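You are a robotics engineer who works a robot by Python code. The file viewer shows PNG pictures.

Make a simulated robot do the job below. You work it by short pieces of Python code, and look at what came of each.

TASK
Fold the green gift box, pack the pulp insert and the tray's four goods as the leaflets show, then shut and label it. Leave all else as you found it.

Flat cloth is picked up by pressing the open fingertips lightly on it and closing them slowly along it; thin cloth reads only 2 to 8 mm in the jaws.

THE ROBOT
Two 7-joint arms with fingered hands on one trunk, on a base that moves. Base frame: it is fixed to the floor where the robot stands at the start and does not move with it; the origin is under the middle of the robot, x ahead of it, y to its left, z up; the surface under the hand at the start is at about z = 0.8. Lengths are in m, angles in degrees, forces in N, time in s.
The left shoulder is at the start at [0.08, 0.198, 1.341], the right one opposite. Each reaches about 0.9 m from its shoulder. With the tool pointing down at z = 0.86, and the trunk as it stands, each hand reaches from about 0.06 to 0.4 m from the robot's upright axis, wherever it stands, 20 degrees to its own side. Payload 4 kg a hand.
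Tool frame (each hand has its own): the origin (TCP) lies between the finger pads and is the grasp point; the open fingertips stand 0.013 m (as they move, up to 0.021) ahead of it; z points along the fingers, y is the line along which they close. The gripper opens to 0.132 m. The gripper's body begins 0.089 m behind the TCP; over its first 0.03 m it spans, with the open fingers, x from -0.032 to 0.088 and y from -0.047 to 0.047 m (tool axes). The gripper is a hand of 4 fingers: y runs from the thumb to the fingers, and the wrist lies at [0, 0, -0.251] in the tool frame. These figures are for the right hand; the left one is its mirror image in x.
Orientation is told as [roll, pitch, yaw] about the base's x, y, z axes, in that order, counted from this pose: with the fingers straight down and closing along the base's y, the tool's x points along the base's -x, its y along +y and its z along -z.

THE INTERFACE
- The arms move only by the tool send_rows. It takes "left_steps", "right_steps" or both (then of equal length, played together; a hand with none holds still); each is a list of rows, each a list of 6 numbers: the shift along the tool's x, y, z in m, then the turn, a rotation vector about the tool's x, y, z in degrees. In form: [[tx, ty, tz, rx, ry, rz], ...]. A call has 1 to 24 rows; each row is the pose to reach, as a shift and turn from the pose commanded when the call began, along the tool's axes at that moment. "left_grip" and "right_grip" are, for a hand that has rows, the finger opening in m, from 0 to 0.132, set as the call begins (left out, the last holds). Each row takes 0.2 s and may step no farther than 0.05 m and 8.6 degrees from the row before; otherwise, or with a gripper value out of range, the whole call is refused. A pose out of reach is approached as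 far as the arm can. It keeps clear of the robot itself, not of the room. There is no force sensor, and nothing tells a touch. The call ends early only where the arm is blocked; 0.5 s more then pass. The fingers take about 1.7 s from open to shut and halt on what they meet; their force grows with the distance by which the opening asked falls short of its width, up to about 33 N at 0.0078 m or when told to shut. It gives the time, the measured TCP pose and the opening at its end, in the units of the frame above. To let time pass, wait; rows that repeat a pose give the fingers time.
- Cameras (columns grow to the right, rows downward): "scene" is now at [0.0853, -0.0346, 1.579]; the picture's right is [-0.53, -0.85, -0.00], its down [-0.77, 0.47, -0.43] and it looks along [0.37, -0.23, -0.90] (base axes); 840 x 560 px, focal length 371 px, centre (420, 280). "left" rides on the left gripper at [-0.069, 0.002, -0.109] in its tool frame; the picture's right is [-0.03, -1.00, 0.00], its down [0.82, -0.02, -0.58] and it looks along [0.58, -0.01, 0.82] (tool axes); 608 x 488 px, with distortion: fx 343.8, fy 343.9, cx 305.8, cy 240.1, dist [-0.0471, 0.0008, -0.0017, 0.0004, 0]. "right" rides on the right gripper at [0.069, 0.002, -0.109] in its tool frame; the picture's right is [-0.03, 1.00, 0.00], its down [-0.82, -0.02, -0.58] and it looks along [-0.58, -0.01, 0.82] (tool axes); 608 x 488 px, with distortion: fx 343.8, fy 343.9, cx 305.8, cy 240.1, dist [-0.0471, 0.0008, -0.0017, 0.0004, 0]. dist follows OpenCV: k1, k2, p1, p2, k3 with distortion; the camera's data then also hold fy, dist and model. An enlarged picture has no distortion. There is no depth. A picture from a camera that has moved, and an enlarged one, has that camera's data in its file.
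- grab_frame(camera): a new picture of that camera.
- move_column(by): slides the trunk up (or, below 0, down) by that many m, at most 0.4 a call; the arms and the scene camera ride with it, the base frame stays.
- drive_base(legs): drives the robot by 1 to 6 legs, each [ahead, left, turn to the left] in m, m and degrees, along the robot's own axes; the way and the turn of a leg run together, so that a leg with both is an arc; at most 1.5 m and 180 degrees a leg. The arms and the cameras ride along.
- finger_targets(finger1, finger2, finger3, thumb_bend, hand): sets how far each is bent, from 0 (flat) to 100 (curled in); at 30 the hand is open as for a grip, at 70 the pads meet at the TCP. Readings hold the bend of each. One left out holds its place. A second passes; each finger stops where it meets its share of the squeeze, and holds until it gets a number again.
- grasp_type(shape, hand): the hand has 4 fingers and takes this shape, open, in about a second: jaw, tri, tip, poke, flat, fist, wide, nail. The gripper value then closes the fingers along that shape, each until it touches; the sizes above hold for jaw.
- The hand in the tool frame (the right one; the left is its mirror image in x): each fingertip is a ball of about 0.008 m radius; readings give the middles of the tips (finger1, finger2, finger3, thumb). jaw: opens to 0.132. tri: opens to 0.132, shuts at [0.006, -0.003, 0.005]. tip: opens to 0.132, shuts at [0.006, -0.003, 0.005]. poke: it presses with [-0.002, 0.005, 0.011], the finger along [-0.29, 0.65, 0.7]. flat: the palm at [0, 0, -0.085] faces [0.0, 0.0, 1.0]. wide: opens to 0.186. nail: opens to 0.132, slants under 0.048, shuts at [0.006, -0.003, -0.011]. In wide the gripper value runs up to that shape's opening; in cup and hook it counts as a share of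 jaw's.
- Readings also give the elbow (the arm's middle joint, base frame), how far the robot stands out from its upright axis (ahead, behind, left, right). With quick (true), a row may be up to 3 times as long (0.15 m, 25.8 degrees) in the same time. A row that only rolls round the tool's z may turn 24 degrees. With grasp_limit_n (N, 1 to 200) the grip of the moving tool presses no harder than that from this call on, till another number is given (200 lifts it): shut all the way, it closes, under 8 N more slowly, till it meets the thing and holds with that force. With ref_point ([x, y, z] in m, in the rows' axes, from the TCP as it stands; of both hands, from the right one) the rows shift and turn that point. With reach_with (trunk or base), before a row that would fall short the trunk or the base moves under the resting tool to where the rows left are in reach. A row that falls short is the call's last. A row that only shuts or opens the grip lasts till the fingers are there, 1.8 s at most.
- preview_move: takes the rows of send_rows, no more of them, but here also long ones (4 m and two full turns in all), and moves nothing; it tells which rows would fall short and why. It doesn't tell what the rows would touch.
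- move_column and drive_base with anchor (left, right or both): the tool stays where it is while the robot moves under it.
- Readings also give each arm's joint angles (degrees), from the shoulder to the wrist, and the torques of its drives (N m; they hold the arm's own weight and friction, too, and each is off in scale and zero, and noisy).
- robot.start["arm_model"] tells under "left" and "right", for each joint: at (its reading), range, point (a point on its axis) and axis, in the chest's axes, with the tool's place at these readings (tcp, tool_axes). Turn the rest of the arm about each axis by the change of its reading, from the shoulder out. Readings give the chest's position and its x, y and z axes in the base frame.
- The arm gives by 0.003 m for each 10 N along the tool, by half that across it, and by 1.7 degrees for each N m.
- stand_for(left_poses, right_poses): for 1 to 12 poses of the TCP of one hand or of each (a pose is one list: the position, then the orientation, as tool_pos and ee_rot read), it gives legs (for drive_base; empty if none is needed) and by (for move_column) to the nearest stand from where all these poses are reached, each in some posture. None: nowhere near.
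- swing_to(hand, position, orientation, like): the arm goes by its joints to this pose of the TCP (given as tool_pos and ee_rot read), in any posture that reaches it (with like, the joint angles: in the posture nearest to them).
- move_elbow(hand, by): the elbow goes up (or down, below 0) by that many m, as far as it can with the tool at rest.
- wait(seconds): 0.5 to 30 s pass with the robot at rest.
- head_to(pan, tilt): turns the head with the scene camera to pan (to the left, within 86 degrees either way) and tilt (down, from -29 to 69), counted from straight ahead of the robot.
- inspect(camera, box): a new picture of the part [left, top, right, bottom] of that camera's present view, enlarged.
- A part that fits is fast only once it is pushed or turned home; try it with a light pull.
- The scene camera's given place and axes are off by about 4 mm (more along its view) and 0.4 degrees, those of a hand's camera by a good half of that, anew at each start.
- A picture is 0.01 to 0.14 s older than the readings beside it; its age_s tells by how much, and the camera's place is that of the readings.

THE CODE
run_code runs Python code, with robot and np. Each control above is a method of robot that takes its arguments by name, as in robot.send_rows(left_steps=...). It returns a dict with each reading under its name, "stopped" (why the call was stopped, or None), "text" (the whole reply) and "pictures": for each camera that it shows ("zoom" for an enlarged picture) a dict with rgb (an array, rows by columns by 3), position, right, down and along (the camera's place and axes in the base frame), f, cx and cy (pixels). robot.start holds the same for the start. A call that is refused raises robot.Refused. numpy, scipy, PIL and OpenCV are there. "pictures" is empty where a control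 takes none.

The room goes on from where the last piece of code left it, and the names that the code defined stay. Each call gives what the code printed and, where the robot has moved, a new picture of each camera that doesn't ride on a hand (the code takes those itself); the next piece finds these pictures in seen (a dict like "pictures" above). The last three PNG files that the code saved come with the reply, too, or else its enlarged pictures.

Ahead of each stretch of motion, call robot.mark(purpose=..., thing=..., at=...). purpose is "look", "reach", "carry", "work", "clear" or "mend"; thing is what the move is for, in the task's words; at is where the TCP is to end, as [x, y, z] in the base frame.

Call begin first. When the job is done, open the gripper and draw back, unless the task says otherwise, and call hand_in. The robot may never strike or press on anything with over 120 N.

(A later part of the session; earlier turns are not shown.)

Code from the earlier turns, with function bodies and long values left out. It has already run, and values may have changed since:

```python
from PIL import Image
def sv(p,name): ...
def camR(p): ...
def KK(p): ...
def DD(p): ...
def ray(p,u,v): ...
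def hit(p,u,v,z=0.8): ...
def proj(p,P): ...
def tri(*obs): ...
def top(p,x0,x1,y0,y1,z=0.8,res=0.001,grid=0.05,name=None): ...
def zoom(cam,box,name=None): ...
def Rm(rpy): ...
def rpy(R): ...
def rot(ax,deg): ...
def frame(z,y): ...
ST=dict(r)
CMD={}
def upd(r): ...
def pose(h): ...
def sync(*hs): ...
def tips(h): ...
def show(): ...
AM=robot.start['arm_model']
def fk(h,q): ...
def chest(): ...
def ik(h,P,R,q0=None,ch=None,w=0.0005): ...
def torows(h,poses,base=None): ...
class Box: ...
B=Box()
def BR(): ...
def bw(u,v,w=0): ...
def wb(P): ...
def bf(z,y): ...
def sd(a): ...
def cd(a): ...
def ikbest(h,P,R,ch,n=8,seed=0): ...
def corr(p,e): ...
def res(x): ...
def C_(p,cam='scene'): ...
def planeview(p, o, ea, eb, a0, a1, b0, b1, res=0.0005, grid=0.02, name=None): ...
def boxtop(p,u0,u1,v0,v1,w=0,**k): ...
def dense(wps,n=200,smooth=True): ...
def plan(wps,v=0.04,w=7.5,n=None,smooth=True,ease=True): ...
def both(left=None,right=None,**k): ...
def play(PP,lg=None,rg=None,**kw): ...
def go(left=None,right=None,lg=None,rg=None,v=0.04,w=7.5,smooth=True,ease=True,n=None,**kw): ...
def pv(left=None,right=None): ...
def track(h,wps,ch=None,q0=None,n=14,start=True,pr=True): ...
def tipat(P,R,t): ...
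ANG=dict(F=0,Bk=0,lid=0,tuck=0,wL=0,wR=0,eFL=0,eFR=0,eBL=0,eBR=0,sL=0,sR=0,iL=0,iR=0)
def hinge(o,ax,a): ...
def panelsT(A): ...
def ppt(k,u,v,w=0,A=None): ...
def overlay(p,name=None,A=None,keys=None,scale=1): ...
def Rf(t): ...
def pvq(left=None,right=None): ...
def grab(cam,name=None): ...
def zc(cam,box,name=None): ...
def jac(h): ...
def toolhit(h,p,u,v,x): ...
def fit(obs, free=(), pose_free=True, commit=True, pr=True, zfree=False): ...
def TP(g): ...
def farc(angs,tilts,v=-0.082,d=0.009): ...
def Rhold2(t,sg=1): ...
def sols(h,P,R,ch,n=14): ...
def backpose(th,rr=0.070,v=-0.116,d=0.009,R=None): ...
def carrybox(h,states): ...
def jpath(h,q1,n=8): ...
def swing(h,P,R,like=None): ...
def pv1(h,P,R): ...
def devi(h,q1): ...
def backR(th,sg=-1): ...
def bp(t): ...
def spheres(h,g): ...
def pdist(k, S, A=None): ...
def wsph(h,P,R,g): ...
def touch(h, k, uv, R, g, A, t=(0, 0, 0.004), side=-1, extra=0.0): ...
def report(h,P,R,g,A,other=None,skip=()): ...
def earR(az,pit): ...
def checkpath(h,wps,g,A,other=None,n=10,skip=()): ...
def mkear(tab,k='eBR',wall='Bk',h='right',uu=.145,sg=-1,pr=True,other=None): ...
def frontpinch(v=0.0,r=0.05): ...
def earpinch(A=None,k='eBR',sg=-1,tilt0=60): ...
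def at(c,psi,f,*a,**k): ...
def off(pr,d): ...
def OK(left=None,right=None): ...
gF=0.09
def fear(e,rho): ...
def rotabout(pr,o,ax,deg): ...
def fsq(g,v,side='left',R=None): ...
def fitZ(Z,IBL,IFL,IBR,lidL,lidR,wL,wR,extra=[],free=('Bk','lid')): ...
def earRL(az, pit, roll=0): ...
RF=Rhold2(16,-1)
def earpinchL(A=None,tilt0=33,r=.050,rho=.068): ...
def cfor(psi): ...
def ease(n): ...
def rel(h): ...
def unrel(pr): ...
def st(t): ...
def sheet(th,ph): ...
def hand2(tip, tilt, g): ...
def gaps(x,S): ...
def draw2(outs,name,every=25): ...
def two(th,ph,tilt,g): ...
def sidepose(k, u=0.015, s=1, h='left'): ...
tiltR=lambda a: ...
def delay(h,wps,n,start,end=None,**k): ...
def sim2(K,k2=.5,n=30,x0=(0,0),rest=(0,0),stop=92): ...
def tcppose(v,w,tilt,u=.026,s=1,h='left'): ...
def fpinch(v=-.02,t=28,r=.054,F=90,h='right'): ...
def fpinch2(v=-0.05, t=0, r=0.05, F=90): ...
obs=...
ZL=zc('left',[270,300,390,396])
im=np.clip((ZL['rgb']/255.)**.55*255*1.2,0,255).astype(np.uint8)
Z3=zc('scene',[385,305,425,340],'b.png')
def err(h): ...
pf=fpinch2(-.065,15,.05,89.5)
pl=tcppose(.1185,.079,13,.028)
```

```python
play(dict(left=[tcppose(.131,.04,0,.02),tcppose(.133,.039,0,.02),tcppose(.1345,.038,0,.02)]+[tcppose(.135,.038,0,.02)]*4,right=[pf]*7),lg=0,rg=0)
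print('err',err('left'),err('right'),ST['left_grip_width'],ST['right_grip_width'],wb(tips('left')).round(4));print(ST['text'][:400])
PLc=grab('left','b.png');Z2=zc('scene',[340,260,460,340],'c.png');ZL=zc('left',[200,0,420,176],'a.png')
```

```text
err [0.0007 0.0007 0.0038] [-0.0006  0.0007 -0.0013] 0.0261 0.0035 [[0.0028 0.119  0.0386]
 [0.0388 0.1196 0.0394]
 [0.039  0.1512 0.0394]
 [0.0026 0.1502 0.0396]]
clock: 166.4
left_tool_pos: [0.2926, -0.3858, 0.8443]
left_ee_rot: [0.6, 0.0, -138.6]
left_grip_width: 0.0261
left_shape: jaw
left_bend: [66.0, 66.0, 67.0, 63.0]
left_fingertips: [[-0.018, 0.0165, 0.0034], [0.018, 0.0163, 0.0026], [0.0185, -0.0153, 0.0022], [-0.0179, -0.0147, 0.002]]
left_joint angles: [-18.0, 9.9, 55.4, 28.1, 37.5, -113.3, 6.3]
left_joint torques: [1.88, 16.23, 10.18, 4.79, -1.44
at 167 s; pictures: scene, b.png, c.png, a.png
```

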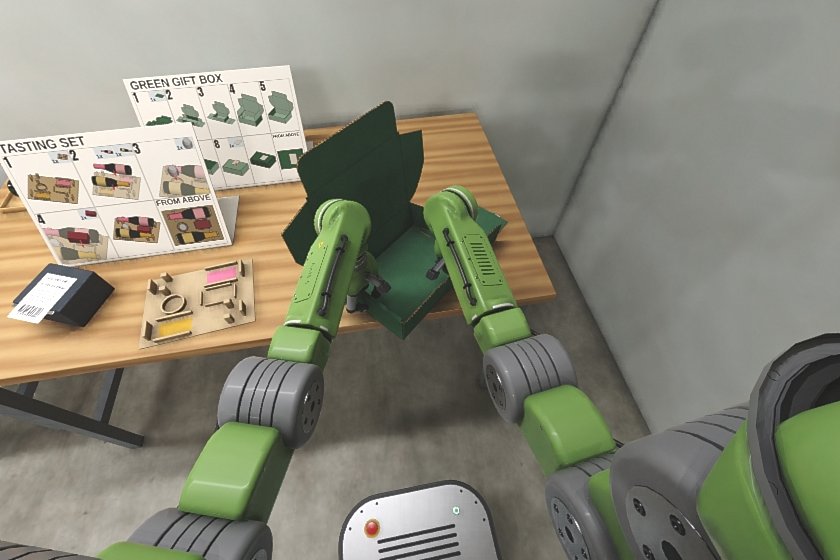

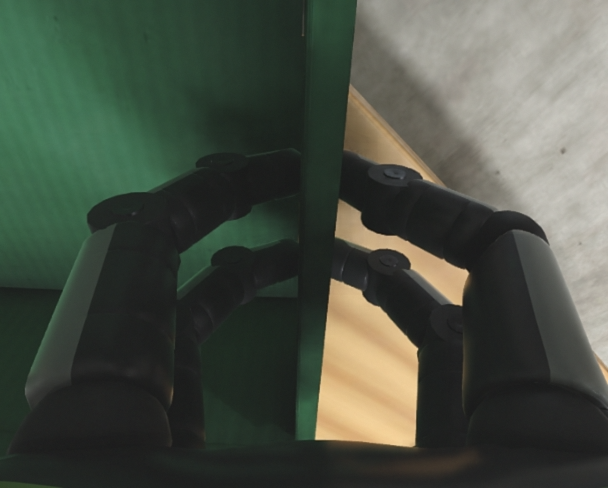

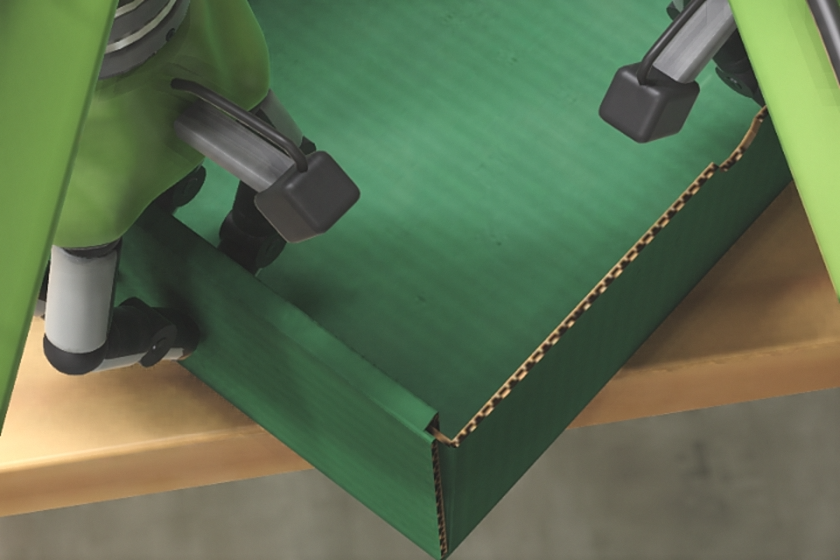

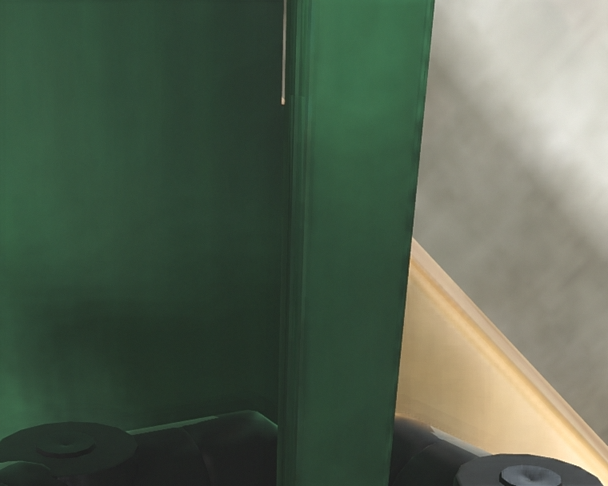

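```python
for px in [(284,100),(285,20)]:
    print('tab',wb(hit(ZL,*px,.8025)).round(4))
for px in [(412,238),(398,415),(433,10),(305,10),(300,400)]: print('top',px,wb(hit(ZL,*px,.8025+.086)).round(4))
print(wb(ZL['position']))
Z3=zc('scene',[385,305,425,340],'b.png')
ZL2=zc('left',[270,0,370,80]);Image.fromarray(np.clip((ZL2['rgb']/255.)**.55*255*1.2,0,255).astype(np.uint8)).save('a.png')
im=np.clip((PLc['rgb']/255.)**.55*255*1.2,0,255).astype(np.uint8);Image.fromarray(im).save('c.png')
```

```text
tab [-0.0386  0.1349  0.    ]
tab [-0.0477  0.1348  0.    ]
top (412, 238) [-0.0375  0.1442  0.086 ]
top (398, 415) [-0.026   0.1444  0.086 ]
top (433, 10) [-0.0493  0.1441  0.086 ]
top (305, 10) [-0.0491  0.137   0.086 ]
top (300, 400) [-0.0269  0.1375  0.086 ]
[-0.0492  0.1367  0.1485]
at 167 s; pictures: b.png, a.png, c.png
```

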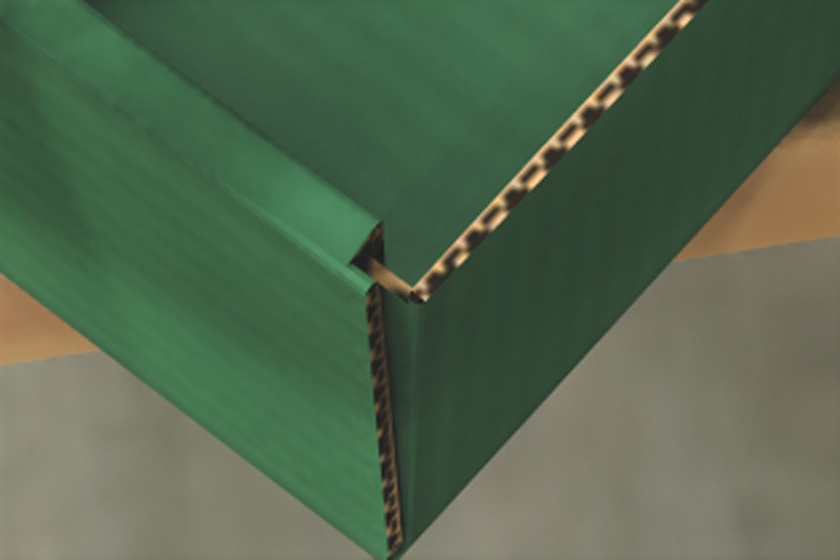

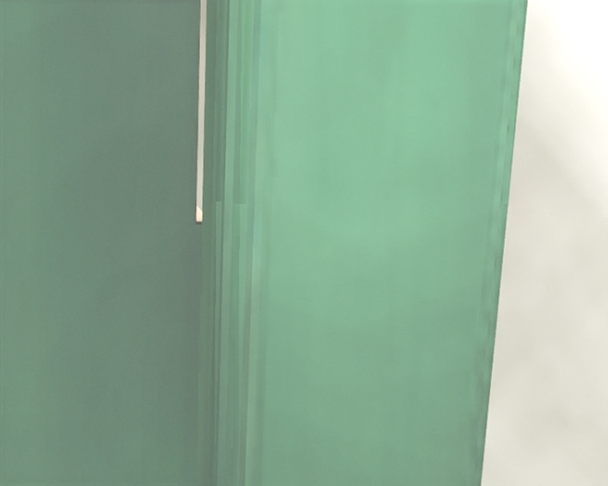

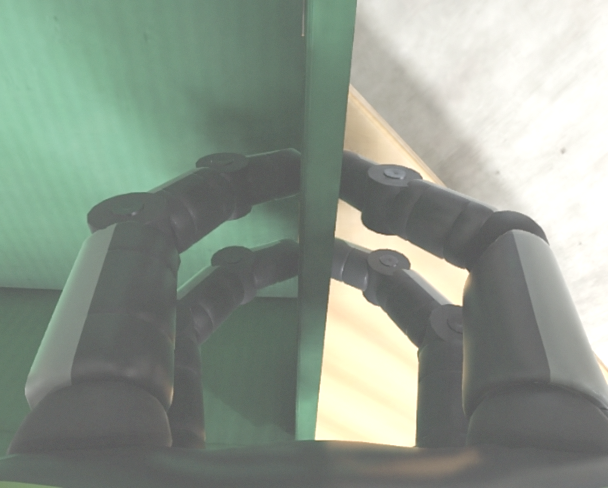

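```python
play(dict(left=[tcppose(.1355,w_,0,.02) for w_ in(.034,.030,.026,.026)],right=[pf]*4),lg=0,rg=0)
print('err',err('left'),err('right'),ST['left_grip_width'],ST['right_grip_width'],wb(tips('left')).round(4));print(ST['text'])
PLc=grab('left');Image.fromarray(np.clip((PLc['rgb']/255.)**.55*255*1.1,0,255).astype(np.uint8)).save('c.png');Z3=zc('scene',[385,305,425,340],'b.png')
```

```text
err [0.0016 0.002  0.0127] [-0.0006  0.0019 -0.001 ] 0.022 0.0034 [[0.004  0.1296 0.0386]
 [0.0392 0.1279 0.0389]
 [0.039  0.1477 0.0388]
 [0.0035 0.1482 0.0382]]
clock: 168.6
left_tool_pos: [0.2921, -0.3839, 0.8412]
left_ee_rot: [0.7, 0.4, -138.8]
left_grip_width: 0.022
left_shape: jaw
left_bend: [71.0, 71.0, 71.0, 65.0]
left_fingertips: [[-0.0176, 0.0078, 0.0001], [0.0176, 0.0097, 0.0], [0.0175, -0.0101, -0.0001], [-0.018, -0.0108, 0.0002]]
left_joint angles: [-17.9, 10.6, 54.2, 27.9, 36.8, -112.4, 5.5]
left_joint torques: [0.13, 9.06, 4.15, 0.54, -0.14, 1.12, 0.11]
left_elbow: [-0.0038, -0.2907, 1.1125]
right_tool_pos: [0.3289, -0.6173, 0.8505]
right_ee_rot: [0.4, -15.0, -48.6]
right_grip_width: 0.0034
right_shape: jaw
right_bend: [72.0, 72.0, 71.0, 70.0]
right_fingertips: [[0.0181, 0.0037, 0.0041], [-0.0185, 0.0029, 0.0037], [-0.0176, -0.0086, 0.0004], [0.0181, -0.0064, 0.0054]]
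right_joint angles: [-6.3, 3.5, 54.5, 39.0, 21.9, -106.6, -1.6]
right_joint torques: [1.03, 16.02, 15.4, 6.03, -0.67, 0.24, 0.25]
right_elbow: [-0.0184, -0.606, 1.0907]
left joints allow a turn about the tool's z of: [180.0, -170.0]
right joints allow a turn about the tool's z of: [170.0, -170.0]
trunk travel left (down, up): [-0.727, 0.113]
robot x, y, heading: [-0.2687, -0.427, 0.4]
stands out: [0.648, 0.275, 0.283, 0.275]
chest position: [-0.2715, -0.4286, 1.3177]
chest axes: [[1.0, 0.0049, 0.0006], [-0.0049, 1.0, 0.0001], [-0.0006, -0.0001, 1.0]]
head pan, tilt: [-9.9, 56.0]
at 169 s; pictures: scene, c.png, b.png
```

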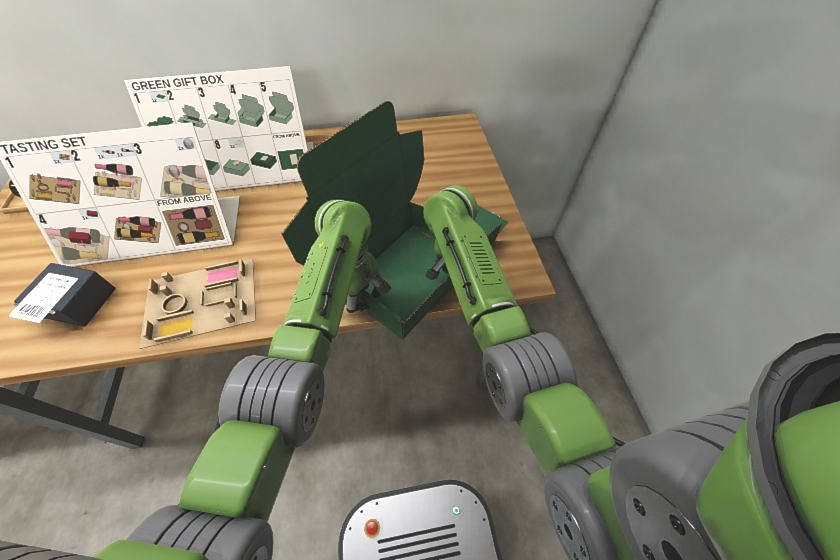

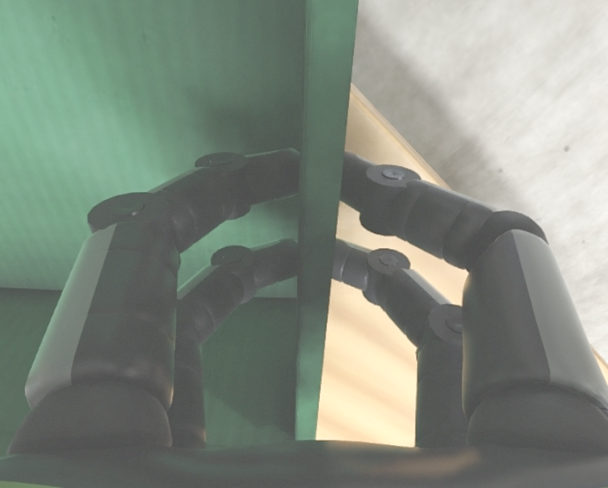

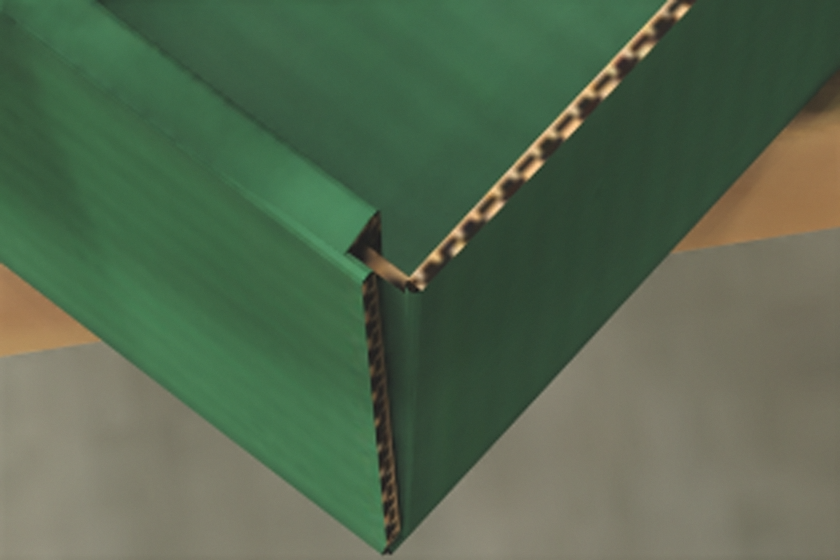

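```python
play(dict(left=[tcppose(.1355,w_,0,.02) for w_ in(.026,.025,.024,.022,.022)]),lg=0,grasp_limit_n=10)
print('err',err('left'),err('right'),ST['left_grip_width'],ST['right_grip_width'],wb(tips('left')).round(4));print(ST['text'][:420])
PLc=grab('left');Image.fromarray(np.clip((PLc['rgb']/255.)**.55*255*1.1,0,255).astype(np.uint8)).save('c.png');Z3=zc('scene',[385,305,425,340],'b.png')
```

```text
err [0.0014 0.0018 0.0058] [ 0.0006 -0.0004 -0.0014] 0.0221 0.0034 [[0.0031 0.1265 0.0263]
 [0.0404 0.1278 0.0267]
 [0.0392 0.1488 0.0262]
 [0.0035 0.1494 0.0258]]
clock: 170.1
left_tool_pos: [0.2921, -0.3841, 0.8303]
left_ee_rot: [0.5, 0.3, -138.9]
left_grip_width: 0.0221
left_shape: jaw
left_bend: [70.0, 70.0, 70.0, 64.0]
left_fingertips: [[-0.0184, 0.0108, 0.0015], [0.0189, 0.0096, 0.0013], [0.0178, -0.0114, 0.0016], [-0.0179, -0.0121, 0.0018]]
left_joint angles: [-18.0, 10.6, 53.1, 28.0, 36.0, -110.9, 4.9]
left_joint torques: [0.59, 12.8, 8.06, 3.63, -0.51, -0.69, 0.04]
lef
at 170 s; pictures: scene, c.png, b.png
```

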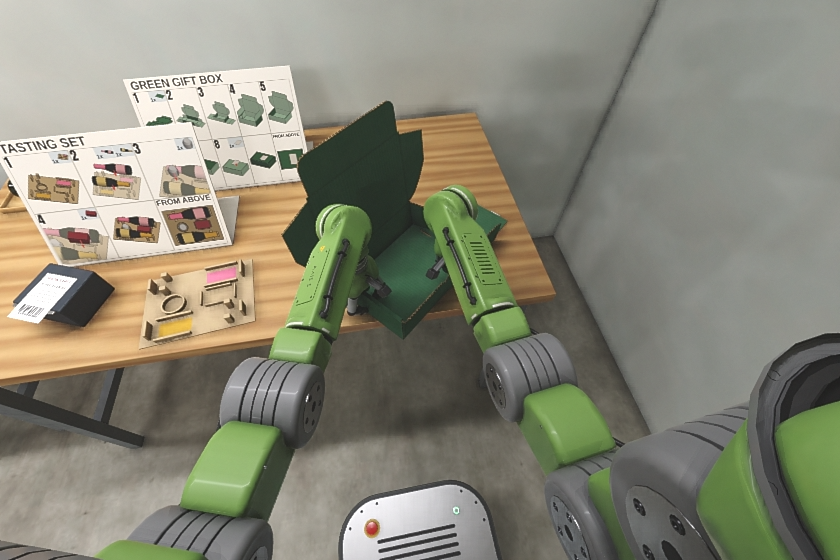

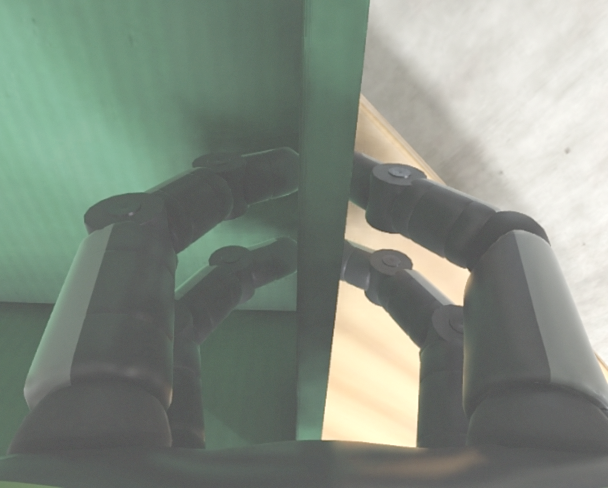

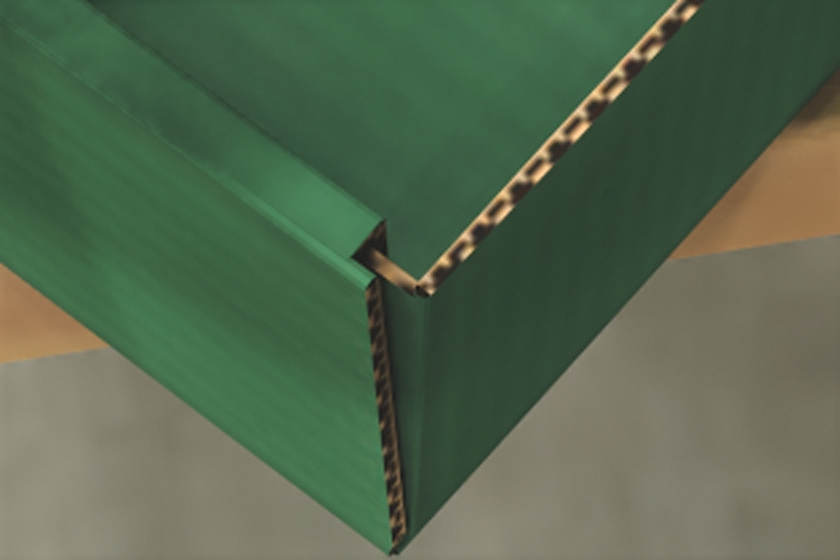

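```python
robot.mark(purpose='work',thing='left inner wall of the box',at=[float(x) for x in tcppose(.131,.045,0,.02)[0]])
play(dict(left=[tcppose(.134,.028,0,.02),tcppose(.132,.036,0,.02),tcppose(.129,.048,0,.02),tcppose(.128,.055,0,.02)],right=[pf]*4),lg=.04,rg=0,grasp_limit_n=200)
print('err',err('left'),err('right'),ST['left_grip_width'],ST['right_grip_width'],wb(tips('left')).round(4))
def gam(p,name,g=.55): Image.fromarray(np.clip((p['rgb']/255.)**g*255*1.1,0,255).astype(np.uint8)).save(name)
PLc=grab('left');gam(PLc,'c.png');Z3=zc('scene',[385,305,425,340],'b.png');ZL=zc('left',[200,0,560,290]);gam(ZL,'a.png')
```

```text
err [-0.0006  0.0034  0.001 ] [ 0.0004 -0.0006 -0.0012] 0.0395 0.004 [[0.0022 0.1028 0.0517]
 [0.0381 0.1041 0.0502]
 [0.0364 0.1595 0.0501]
 [0.001  0.159  0.0507]]
at 172 s; pictures: scene, c.png, b.png, a.png
```

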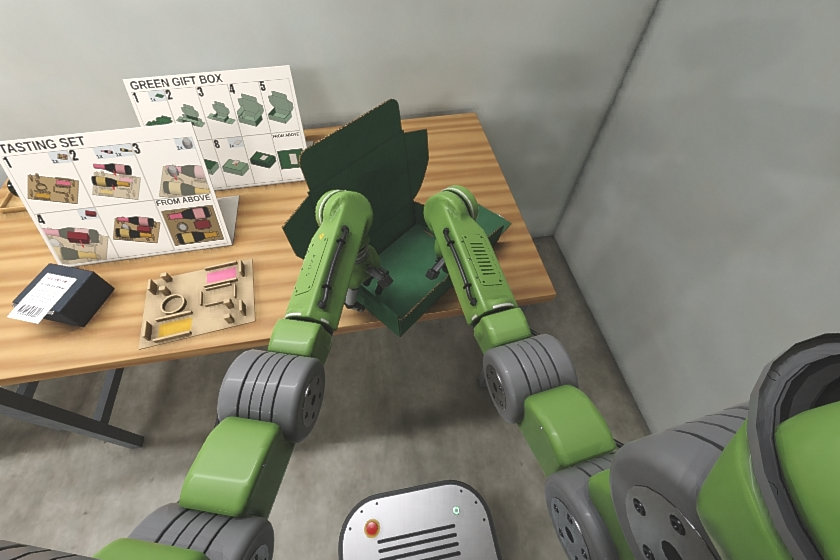

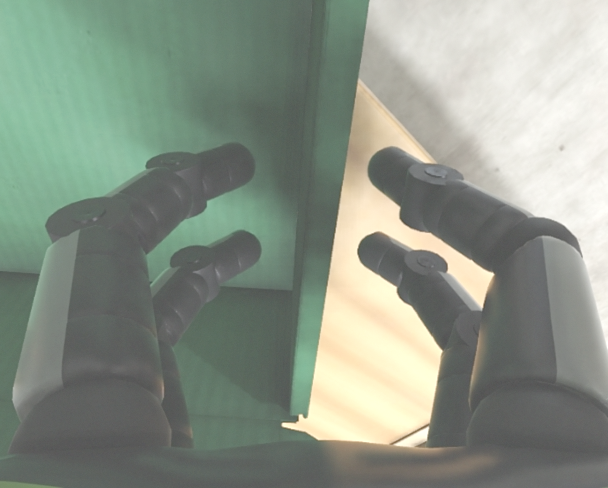

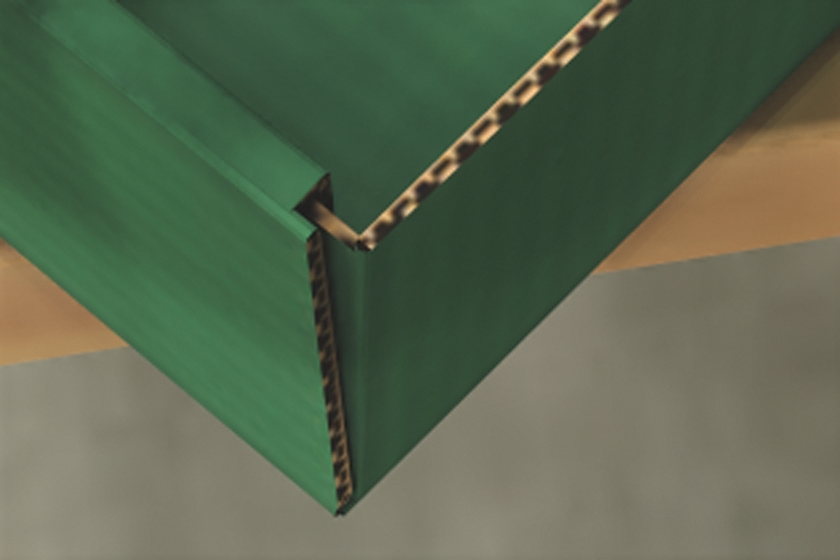

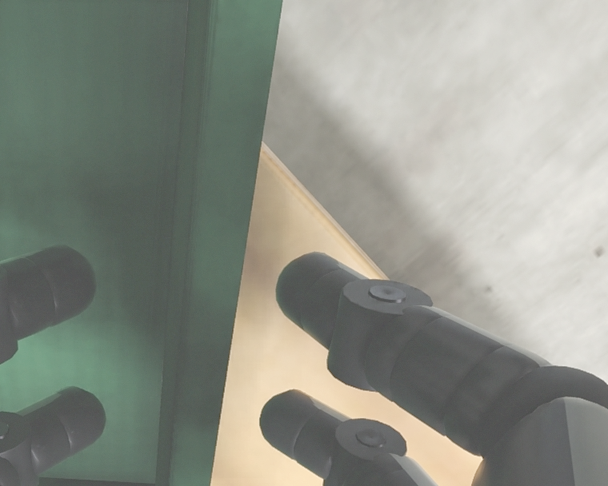

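```python
Z=zc('scene',[260,170,560,370]);PRc=grab('right');ANG.update(sL=90,iL=180,eFL=90,eBL=90,F=85)
B.psi=38.5;B.c[:2]=(.3665,-.502)
overlay(Z,'a.png');overlay(PRc,'b.png');overlay(PLc,'c.png',keys=['sL','iL','Bk','base'])
```

```text
at 172 s; pictures: a.png, b.png, c.png
```

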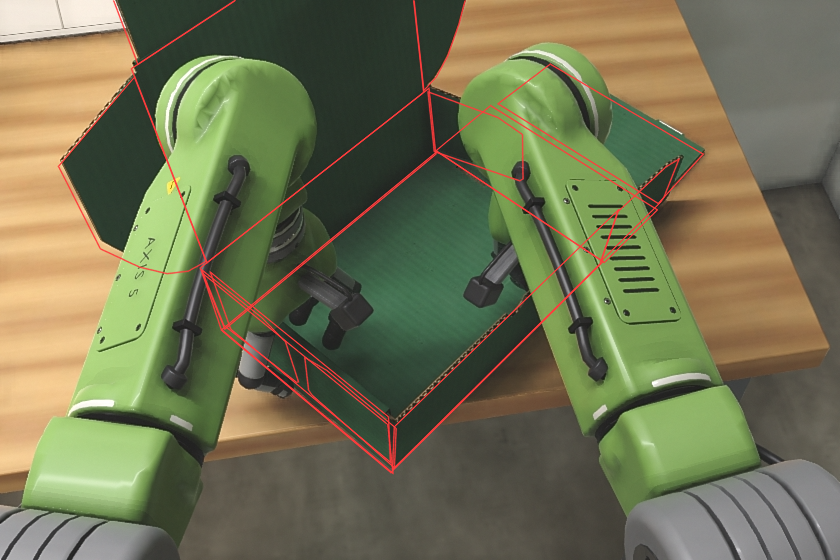

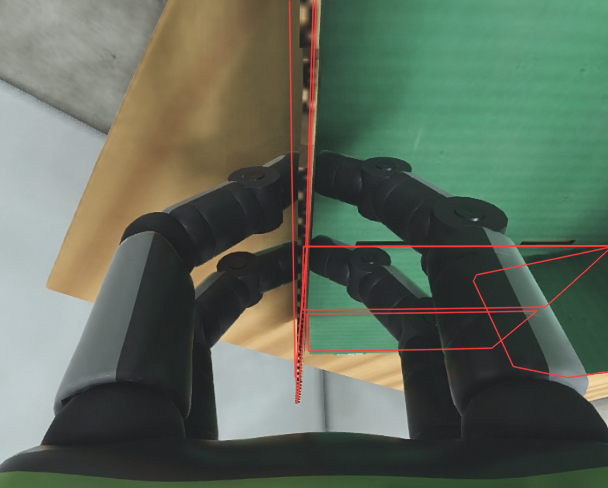

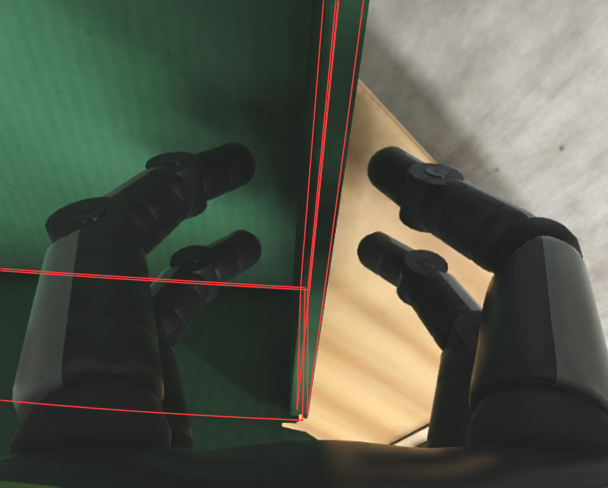

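```python
print(AM['left']['range'])
for ti in(0,6,10):
    W=[tcppose(.136,.112,ti,.015),tcppose(.137,.088,ti,.015)]
    print(ti,track('left',W,pr=False)[0].round(0),OK(left=W))
print(RF,gF,rpy(RF))
def RFr(t=0):
    z=np.array([0,-sd(t),-cd(t)]);x=np.array([0,cd(t),-sd(t)]);return BR()@np.array([x,np.cross(z,x),z]).T
Rs_=RFr(15);print((BR().T@Rs_).round(2),(BR().T@CMD['right'][1]).round(2))
```

```text
[[-107.0, 107.0], [-66.0, 124.0], [-26.0, 95.0], [2.0, 147.0], [-164.0, 164.0], [-164.0, 164.0], [-172.0, 172.0]]
every row is in reach
0 [ -18.   10.   62.   27.   42. -122.    8.] True
every row is in reach
6 [ -16.    3.   65.   33.   43. -118.    5.] True
every row is in reach
10 [ -15.   -1.   67.   36.   44. -115.    2.] True
[[-0.3813  0.8886  0.2548]
 [ 0.9245  0.3665  0.1051]
 [ 0.      0.2756 -0.9613]] 0.09 [ 16.       0.     -67.5873]
[[-0.    1.    0.  ]
 [ 0.97  0.   -0.26]
 [-0.26  0.   -0.97]] [[-0.04  1.    0.02]
 [ 0.97  0.04 -0.26]
 [-0.26  0.01 -0.97]]
at 172 s; pictures: scene
```

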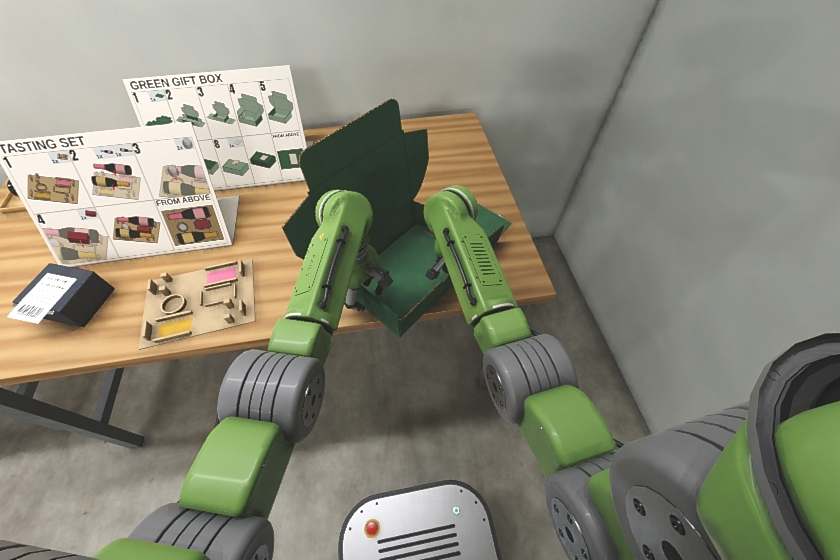

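```python
tp=lambda w_,v_=.136: tcppose(v_,w_,2,.015)
robot.mark(purpose='work',thing='top of the left wall of the box',at=[float(x) for x in tp(.098)[0]])
play(dict(left=[tp(.068,.131),tp(.088,.134),tp(.106)],right=[pf]*3),lg=.04,rg=0)
PLc=grab('left');gam(PLc,'a.png')
play(dict(left=[tp(.112),tp(.112),tp(.111),tp(.107),tp(.101),tp(.095),tp(.089),tp(.086),tp(.086)],right=[pf]*9),lg=0,rg=0)
print('err',err('left'),err('right'),ST['left_grip_width'],ST['right_grip_width'],wb(tips('left')).round(4),ST['left_joint torques'])
PLc=grab('left');gam(PLc,'c.png');Z3=zc('scene',[382,302,422,337],'b.png')
```

```text
err [-0.0004 -0.001   0.0093] [-0.001   0.0008 -0.0017] 0.0 0.0038 [[-0.0027  0.1281  0.09  ]
 [ 0.0328  0.1292  0.0923]
 [ 0.033   0.1395  0.089 ]
 [-0.0034  0.1387  0.0911]] [1.85, 9.94, 5.76, 1.55, -1.6, -0.91, 0.14]
at 176 s; pictures: scene, a.png, c.png, b.png
```

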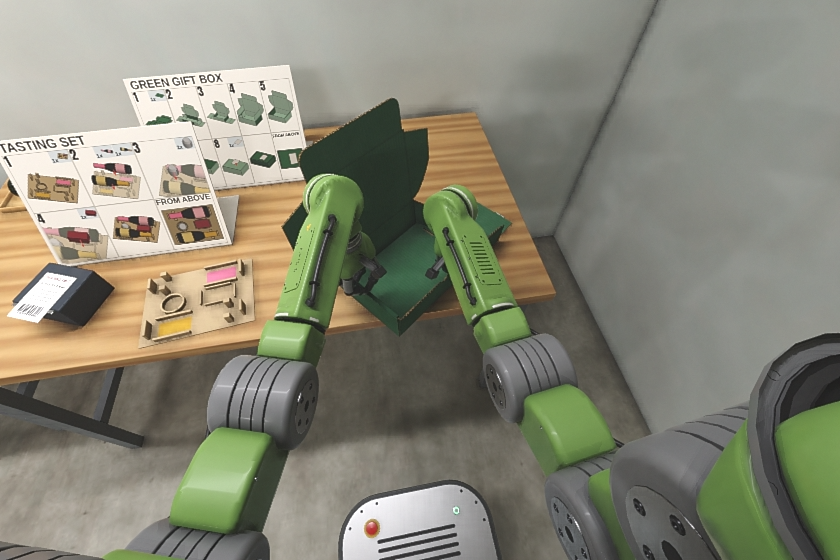

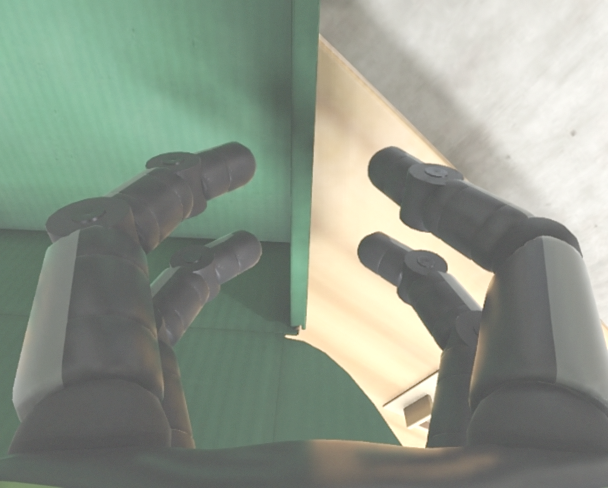

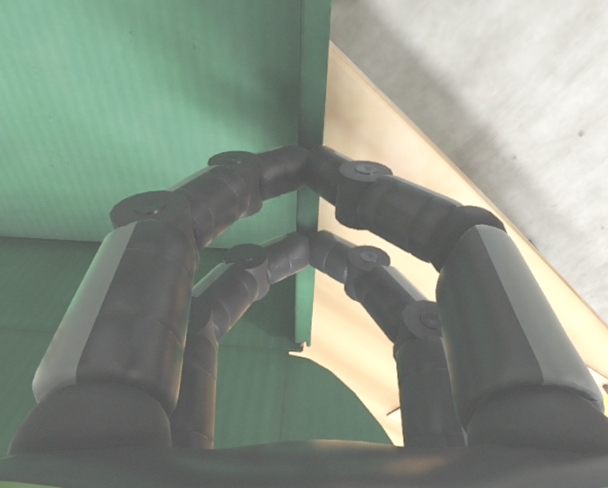

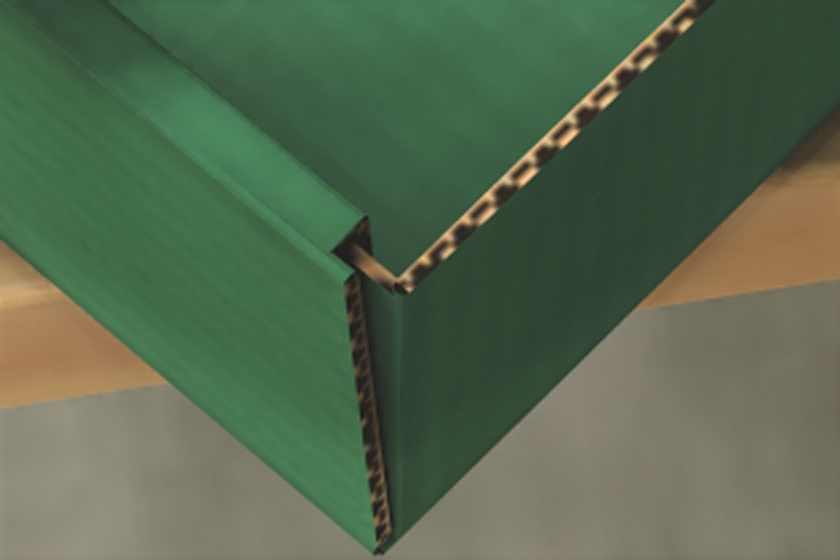

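```python
ANG.update(F=85.5,eFR=0,eBR=77,Bk=85.3)
T_=panelsT(ANG)['F'];Rk=BR()@T_[:3,:3]
def Rsw(t):
    z=Rk@np.array([cd(t),-sd(t),0]);x=Rk@np.array([sd(t),cd(t),0]);return np.array([x,np.cross(z,x),z]).T
RS=Rsw(12)
def fearR(e,rho,extra=0): return touch('right','eFR',(-.102-.040,-.1375-rho),RS,.09,dict(eFR=e),t=(.018,.053,.005),extra=extra)
def fsqR(g,v,r=.047): return ppt('F',-.102-r,v,-.00125+g/2-.0015),RS
sw=[fearR(0,.058,.012)]+[fearR(e,r_) for e,r_ in[(0,.058),(25,.06),(50,.062),(75,.064),(100,.066),(120,.068),(135,.07)]]
for p_ in sw: print(wb(p_[0]).round(3))
print(wb(fsqR(.024,-.08)[0]),wb(fsqR(.06,-.08)[0]))
p0=CMD['right'];up=lambda pr,dz:(pr[0]+[0,0,dz],pr[1])
app=[(bw(-.106,-.085,.085),RS),(bw(-.125,-.145,.106),RS),(bw(-.172,-.195,.10),RS),sw[0]]
track('right',app+sw[1:],n=12)
checkpath('right',[p0]+app,.07,{},wsph('left',*CMD['left'],0),n=12)
for p_,e in zip(sw[1:],(0,25,50,75,100,120,135)): print(e,report('right',*p_,.09,dict(eFR=e),wsph('left',*CMD['left'],0)))
print(OK(right=app+sw[1:]))
```

```text
[-0.186 -0.212  0.041]
[-0.174 -0.212  0.042]
[-0.15  -0.216  0.044]
[-0.124 -0.21   0.046]
[-0.102 -0.191  0.048]
[-0.09  -0.162  0.049]
[-0.091 -0.136  0.049]
[-0.042 -0.172  0.053]
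[-0.0955 -0.08    0.0467] [-0.0775 -0.08    0.0481]
0.0000 [  -6.    4.   55.   39.   22. -107.   -1.] elb [-0.02 -0.6   1.09] wr [ 0.29 -0.57  1.09]
0.0000 [  -3.    3.   59.   39.   27. -111.   -0.] elb [-0.02 -0.61  1.1 ] wr [ 0.29 -0.59  1.12]
0.0000 [  -0.    5.   59.   38.   30. -112.   -2.] elb [-0.01 -0.62  1.11] wr [ 0.3  -0.62  1.14]
0.0000 [   4.   10.   57.   36.   31. -112.   -6.] elb [ 0.01 -0.64  1.12] wr [ 0.31 -0.66  1.15]
0.0000 [   9.   11.   56.   36.   31. -111.  -11.] elb [ 0.01 -0.65  1.12] wr [ 0.31 -0.7   1.15]
0.0000 [  13.   12.   54.   36.   31. -110.  -16.] elb [ 0.01 -0.67  1.12] wr [ 0.31 -0.73  1.15]
0.0000 [  15.   14.   48.   35.   28. -101.  -21.] elb [ 0.01 -0.68  1.11] wr [ 0.31 -0.75  1.1 ]
0.0000 [ 14.  19.  43.  31.  26. -97. -22.] elb [ 0.02 -0.67  1.11] wr [ 0.32 -0.74  1.09]
0.0000 [ 10.  27.  37.  26.  24. -94. -19.] elb [ 0.05 -0.67  1.13] wr [ 0.35 -0.72  1.09]
0.0000 [  6.  28.  37.  25.  23. -94. -15.] elb [ 0.05 -0.65  1.13] wr [ 0.36 -0.68  1.1 ]
0.0000 [  3.  21.  43.  29.  24. -98. -10.] elb [ 0.04 -0.63  1.12] wr [ 0.34 -0.65  1.1 ]
0.0000 [  1.  20.  43.  29.  24. -98.  -9.] elb [ 0.03 -0.63  1.12] wr [ 0.34 -0.63  1.1 ]
0.0000 [  1.  43.  23.  19.  20. -89. -12.] elb [ 0.09 -0.63  1.16] wr [ 0.39 -0.63  1.1 ]
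0 [-0.1   -0.069  0.049] {'hand': 0.087}
1 [-0.102 -0.073  0.067] {'hand': 0.091}
2 [-0.105 -0.081  0.081] {'hand': 0.099}
3 [-0.108 -0.095  0.091] {'hand': 0.112}
4 [-0.113 -0.117  0.101] {'hand': 0.134}
5 [-0.122 -0.14   0.106] {'hand': 0.159}
6 [-0.137 -0.158  0.106] {'hand': 0.181}
7 [-0.155 -0.177  0.104] {'eFR': (0.012, (-0.202, -0.161), 0), 'hand': 0.206}
8 [-0.17  -0.192  0.101] {'hand': 0.226}
9 [-0.177 -0.202  0.093] {'hand': 0.238}
10 [-0.183 -0.209  0.071] {'hand': 0.248}
11 [-0.186 -0.212  0.041] {'hand': 0.257}
0 {'eFR': (0.0, (-0.181, -0.187), 5), 'hand': 0.249}
25 {'eFR': (0.0, (-0.181, -0.191), 5), 'hand': 0.239}
50 {'eFR': (0.0, (-0.181, -0.196), 5), 'hand': 0.219}
75 {'eFR': (0.0, (-0.181, -0.202), 5), 'hand': 0.193}
100 {'eFR': (0.0, (-0.181, -0.207), 5), 'hand': 0.162}
120 {'eFR': (0.0, (-0.181, -0.212), 5), 'hand': 0.139}
135 {'F': (-0.001, (-0.188, -0.146), 17), 'eBR': (-0.006, (0.143, -0.233), 0), 'eFR': (0.0, (-0.188, -0.138), 17), 'hand': 0.153}
every row is in reach
True
at 176 s; pictures: scene
```

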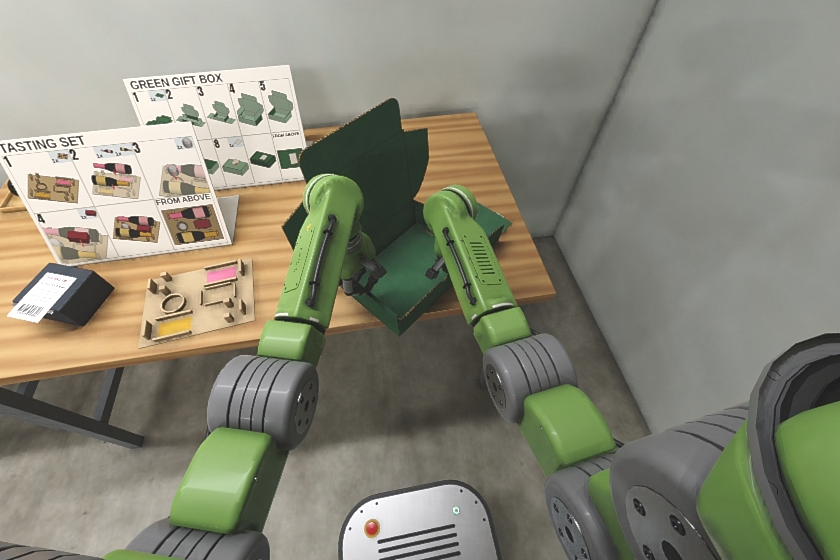

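```python
hold=lambda h,n:[CMD[h]]*n
mid=[sw[2],sw[3],sw[4],sw[5],(bw(-.092,-.136,.049),RS)]
if OK(right=app+sw[1:2]+mid):
    robot.mark(purpose='reach',thing='front-right ear of the box',at=[float(x) for x in sw[0][0]])
    R_=[CMD['right']]+plan([CMD['right']]+app,v=.028)
    r=play(dict(left=hold('left',len(R_)),right=R_),lg=0,rg=.09)
    PRc=grab('right');overlay(PRc,'a.png')
    if not r['stopped'] and np.linalg.norm(err('right'))<.006:
        robot.mark(purpose='work',thing='front-right ear of the box',at=[float(x) for x in mid[-1][0]])
        R_=plan([CMD['right'],sw[1]]+mid,v=.018)
        r=play(dict(left=hold('left',len(R_)),right=R_),lg=0,rg=.09)
    show();ANG['eFR']=120
    Z=zc('scene',[260,170,560,370]);overlay(Z,'b.png');PRc=grab('right');overlay(PRc,'c.png')
```

```text
every row is in reach
left [ 0.2952 -0.3869  0.8982] [2.6, 0.6, -141.4] grip 0.0 err [ 0.0016 -0.0007  0.0097] q [-17.6, 7.1, 64.3, 29.3, 42.8, -121.5, 7.8]
right [ 0.3794 -0.667   0.8494] [4.5, -11.8, -52.6] grip 0.0908 err [ 0.0002 -0.0013 -0.0021] q [1.6, 16.7, 46.9, 30.4, 24.4, -99.9, -8.3]
base [-0.2686, -0.427, 0.4] chest [-0.2689, -0.4296, 1.3155] stopped None t 182.7
at 183 s; pictures: scene, a.png, b.png, c.png
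```

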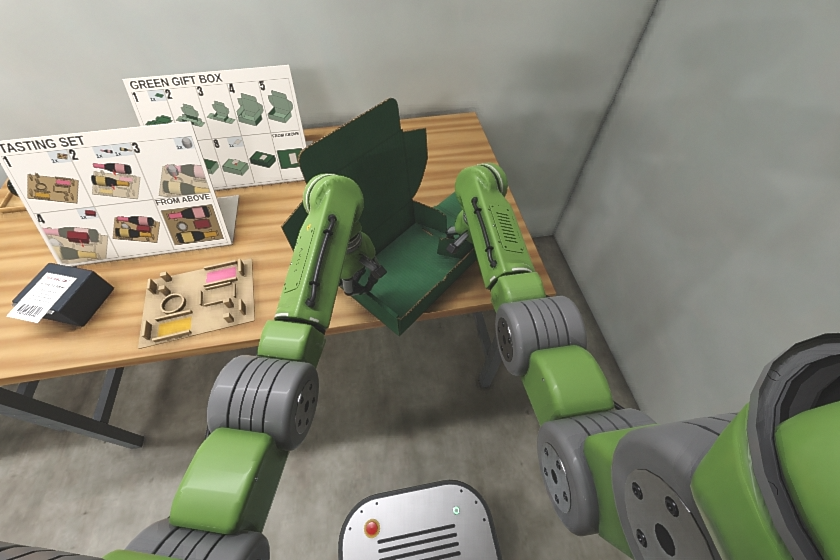

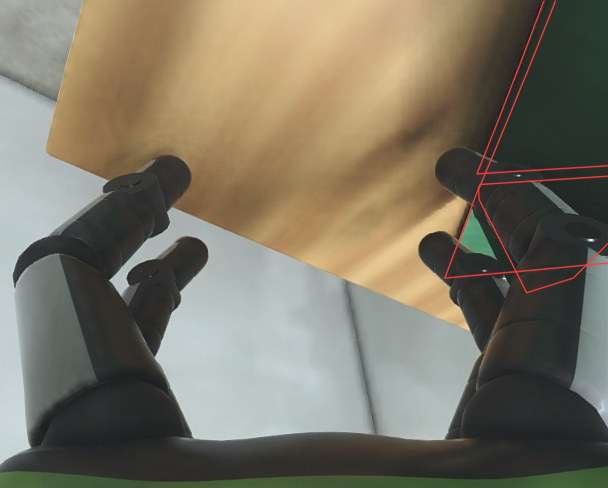

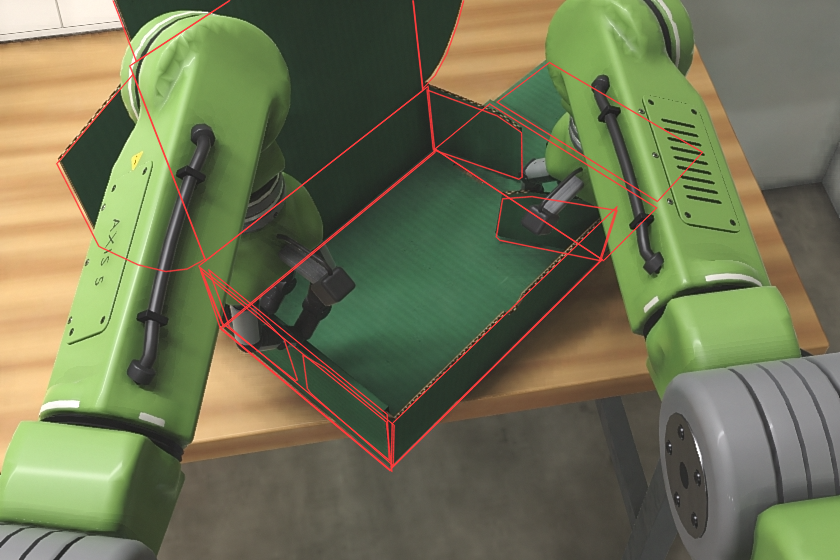

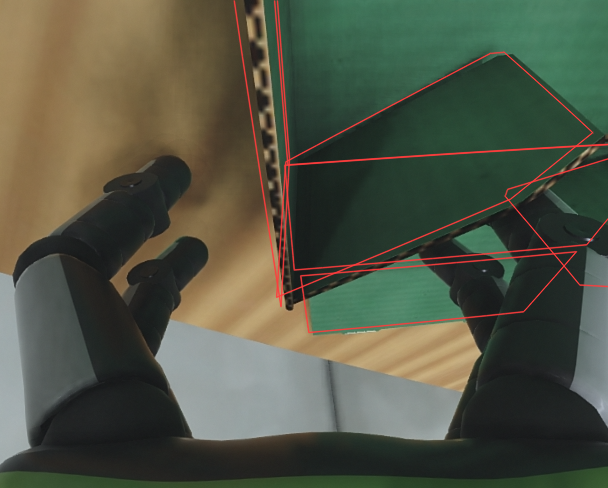

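```python
R_=[(bw(-.093,v_,.048),RS) for v_ in(-.129,-.119,-.109,-.099,-.09,-.084,-.082,-.082)]
r=play(dict(left=hold('left',len(R_)),right=R_),lg=0,rg=.024)
show();ANG['eFR']=165
PRc=grab('right');overlay(PRc,'c.png',keys=['F','eFR'])
```

```text
left [ 0.2942 -0.3849  0.8982] [2.5, 0.7, -141.4] grip 0.0 err [0.0006 0.0013 0.0097] q [-17.5, 7.1, 64.3, 29.3, 42.7, -121.6, 7.8]
right [ 0.3444 -0.6264  0.8484] [4.4, -11.8, -52.3] grip 0.0279 err [-0.0004 -0.0023 -0.0021] q [-3.2, 5.7, 55.1, 35.6, 25.2, -103.8, -2.2]
base [-0.2687, -0.427, 0.4] chest [-0.2695, -0.4297, 1.3155] stopped None t 184.8
at 185 s; pictures: scene, c.png
```

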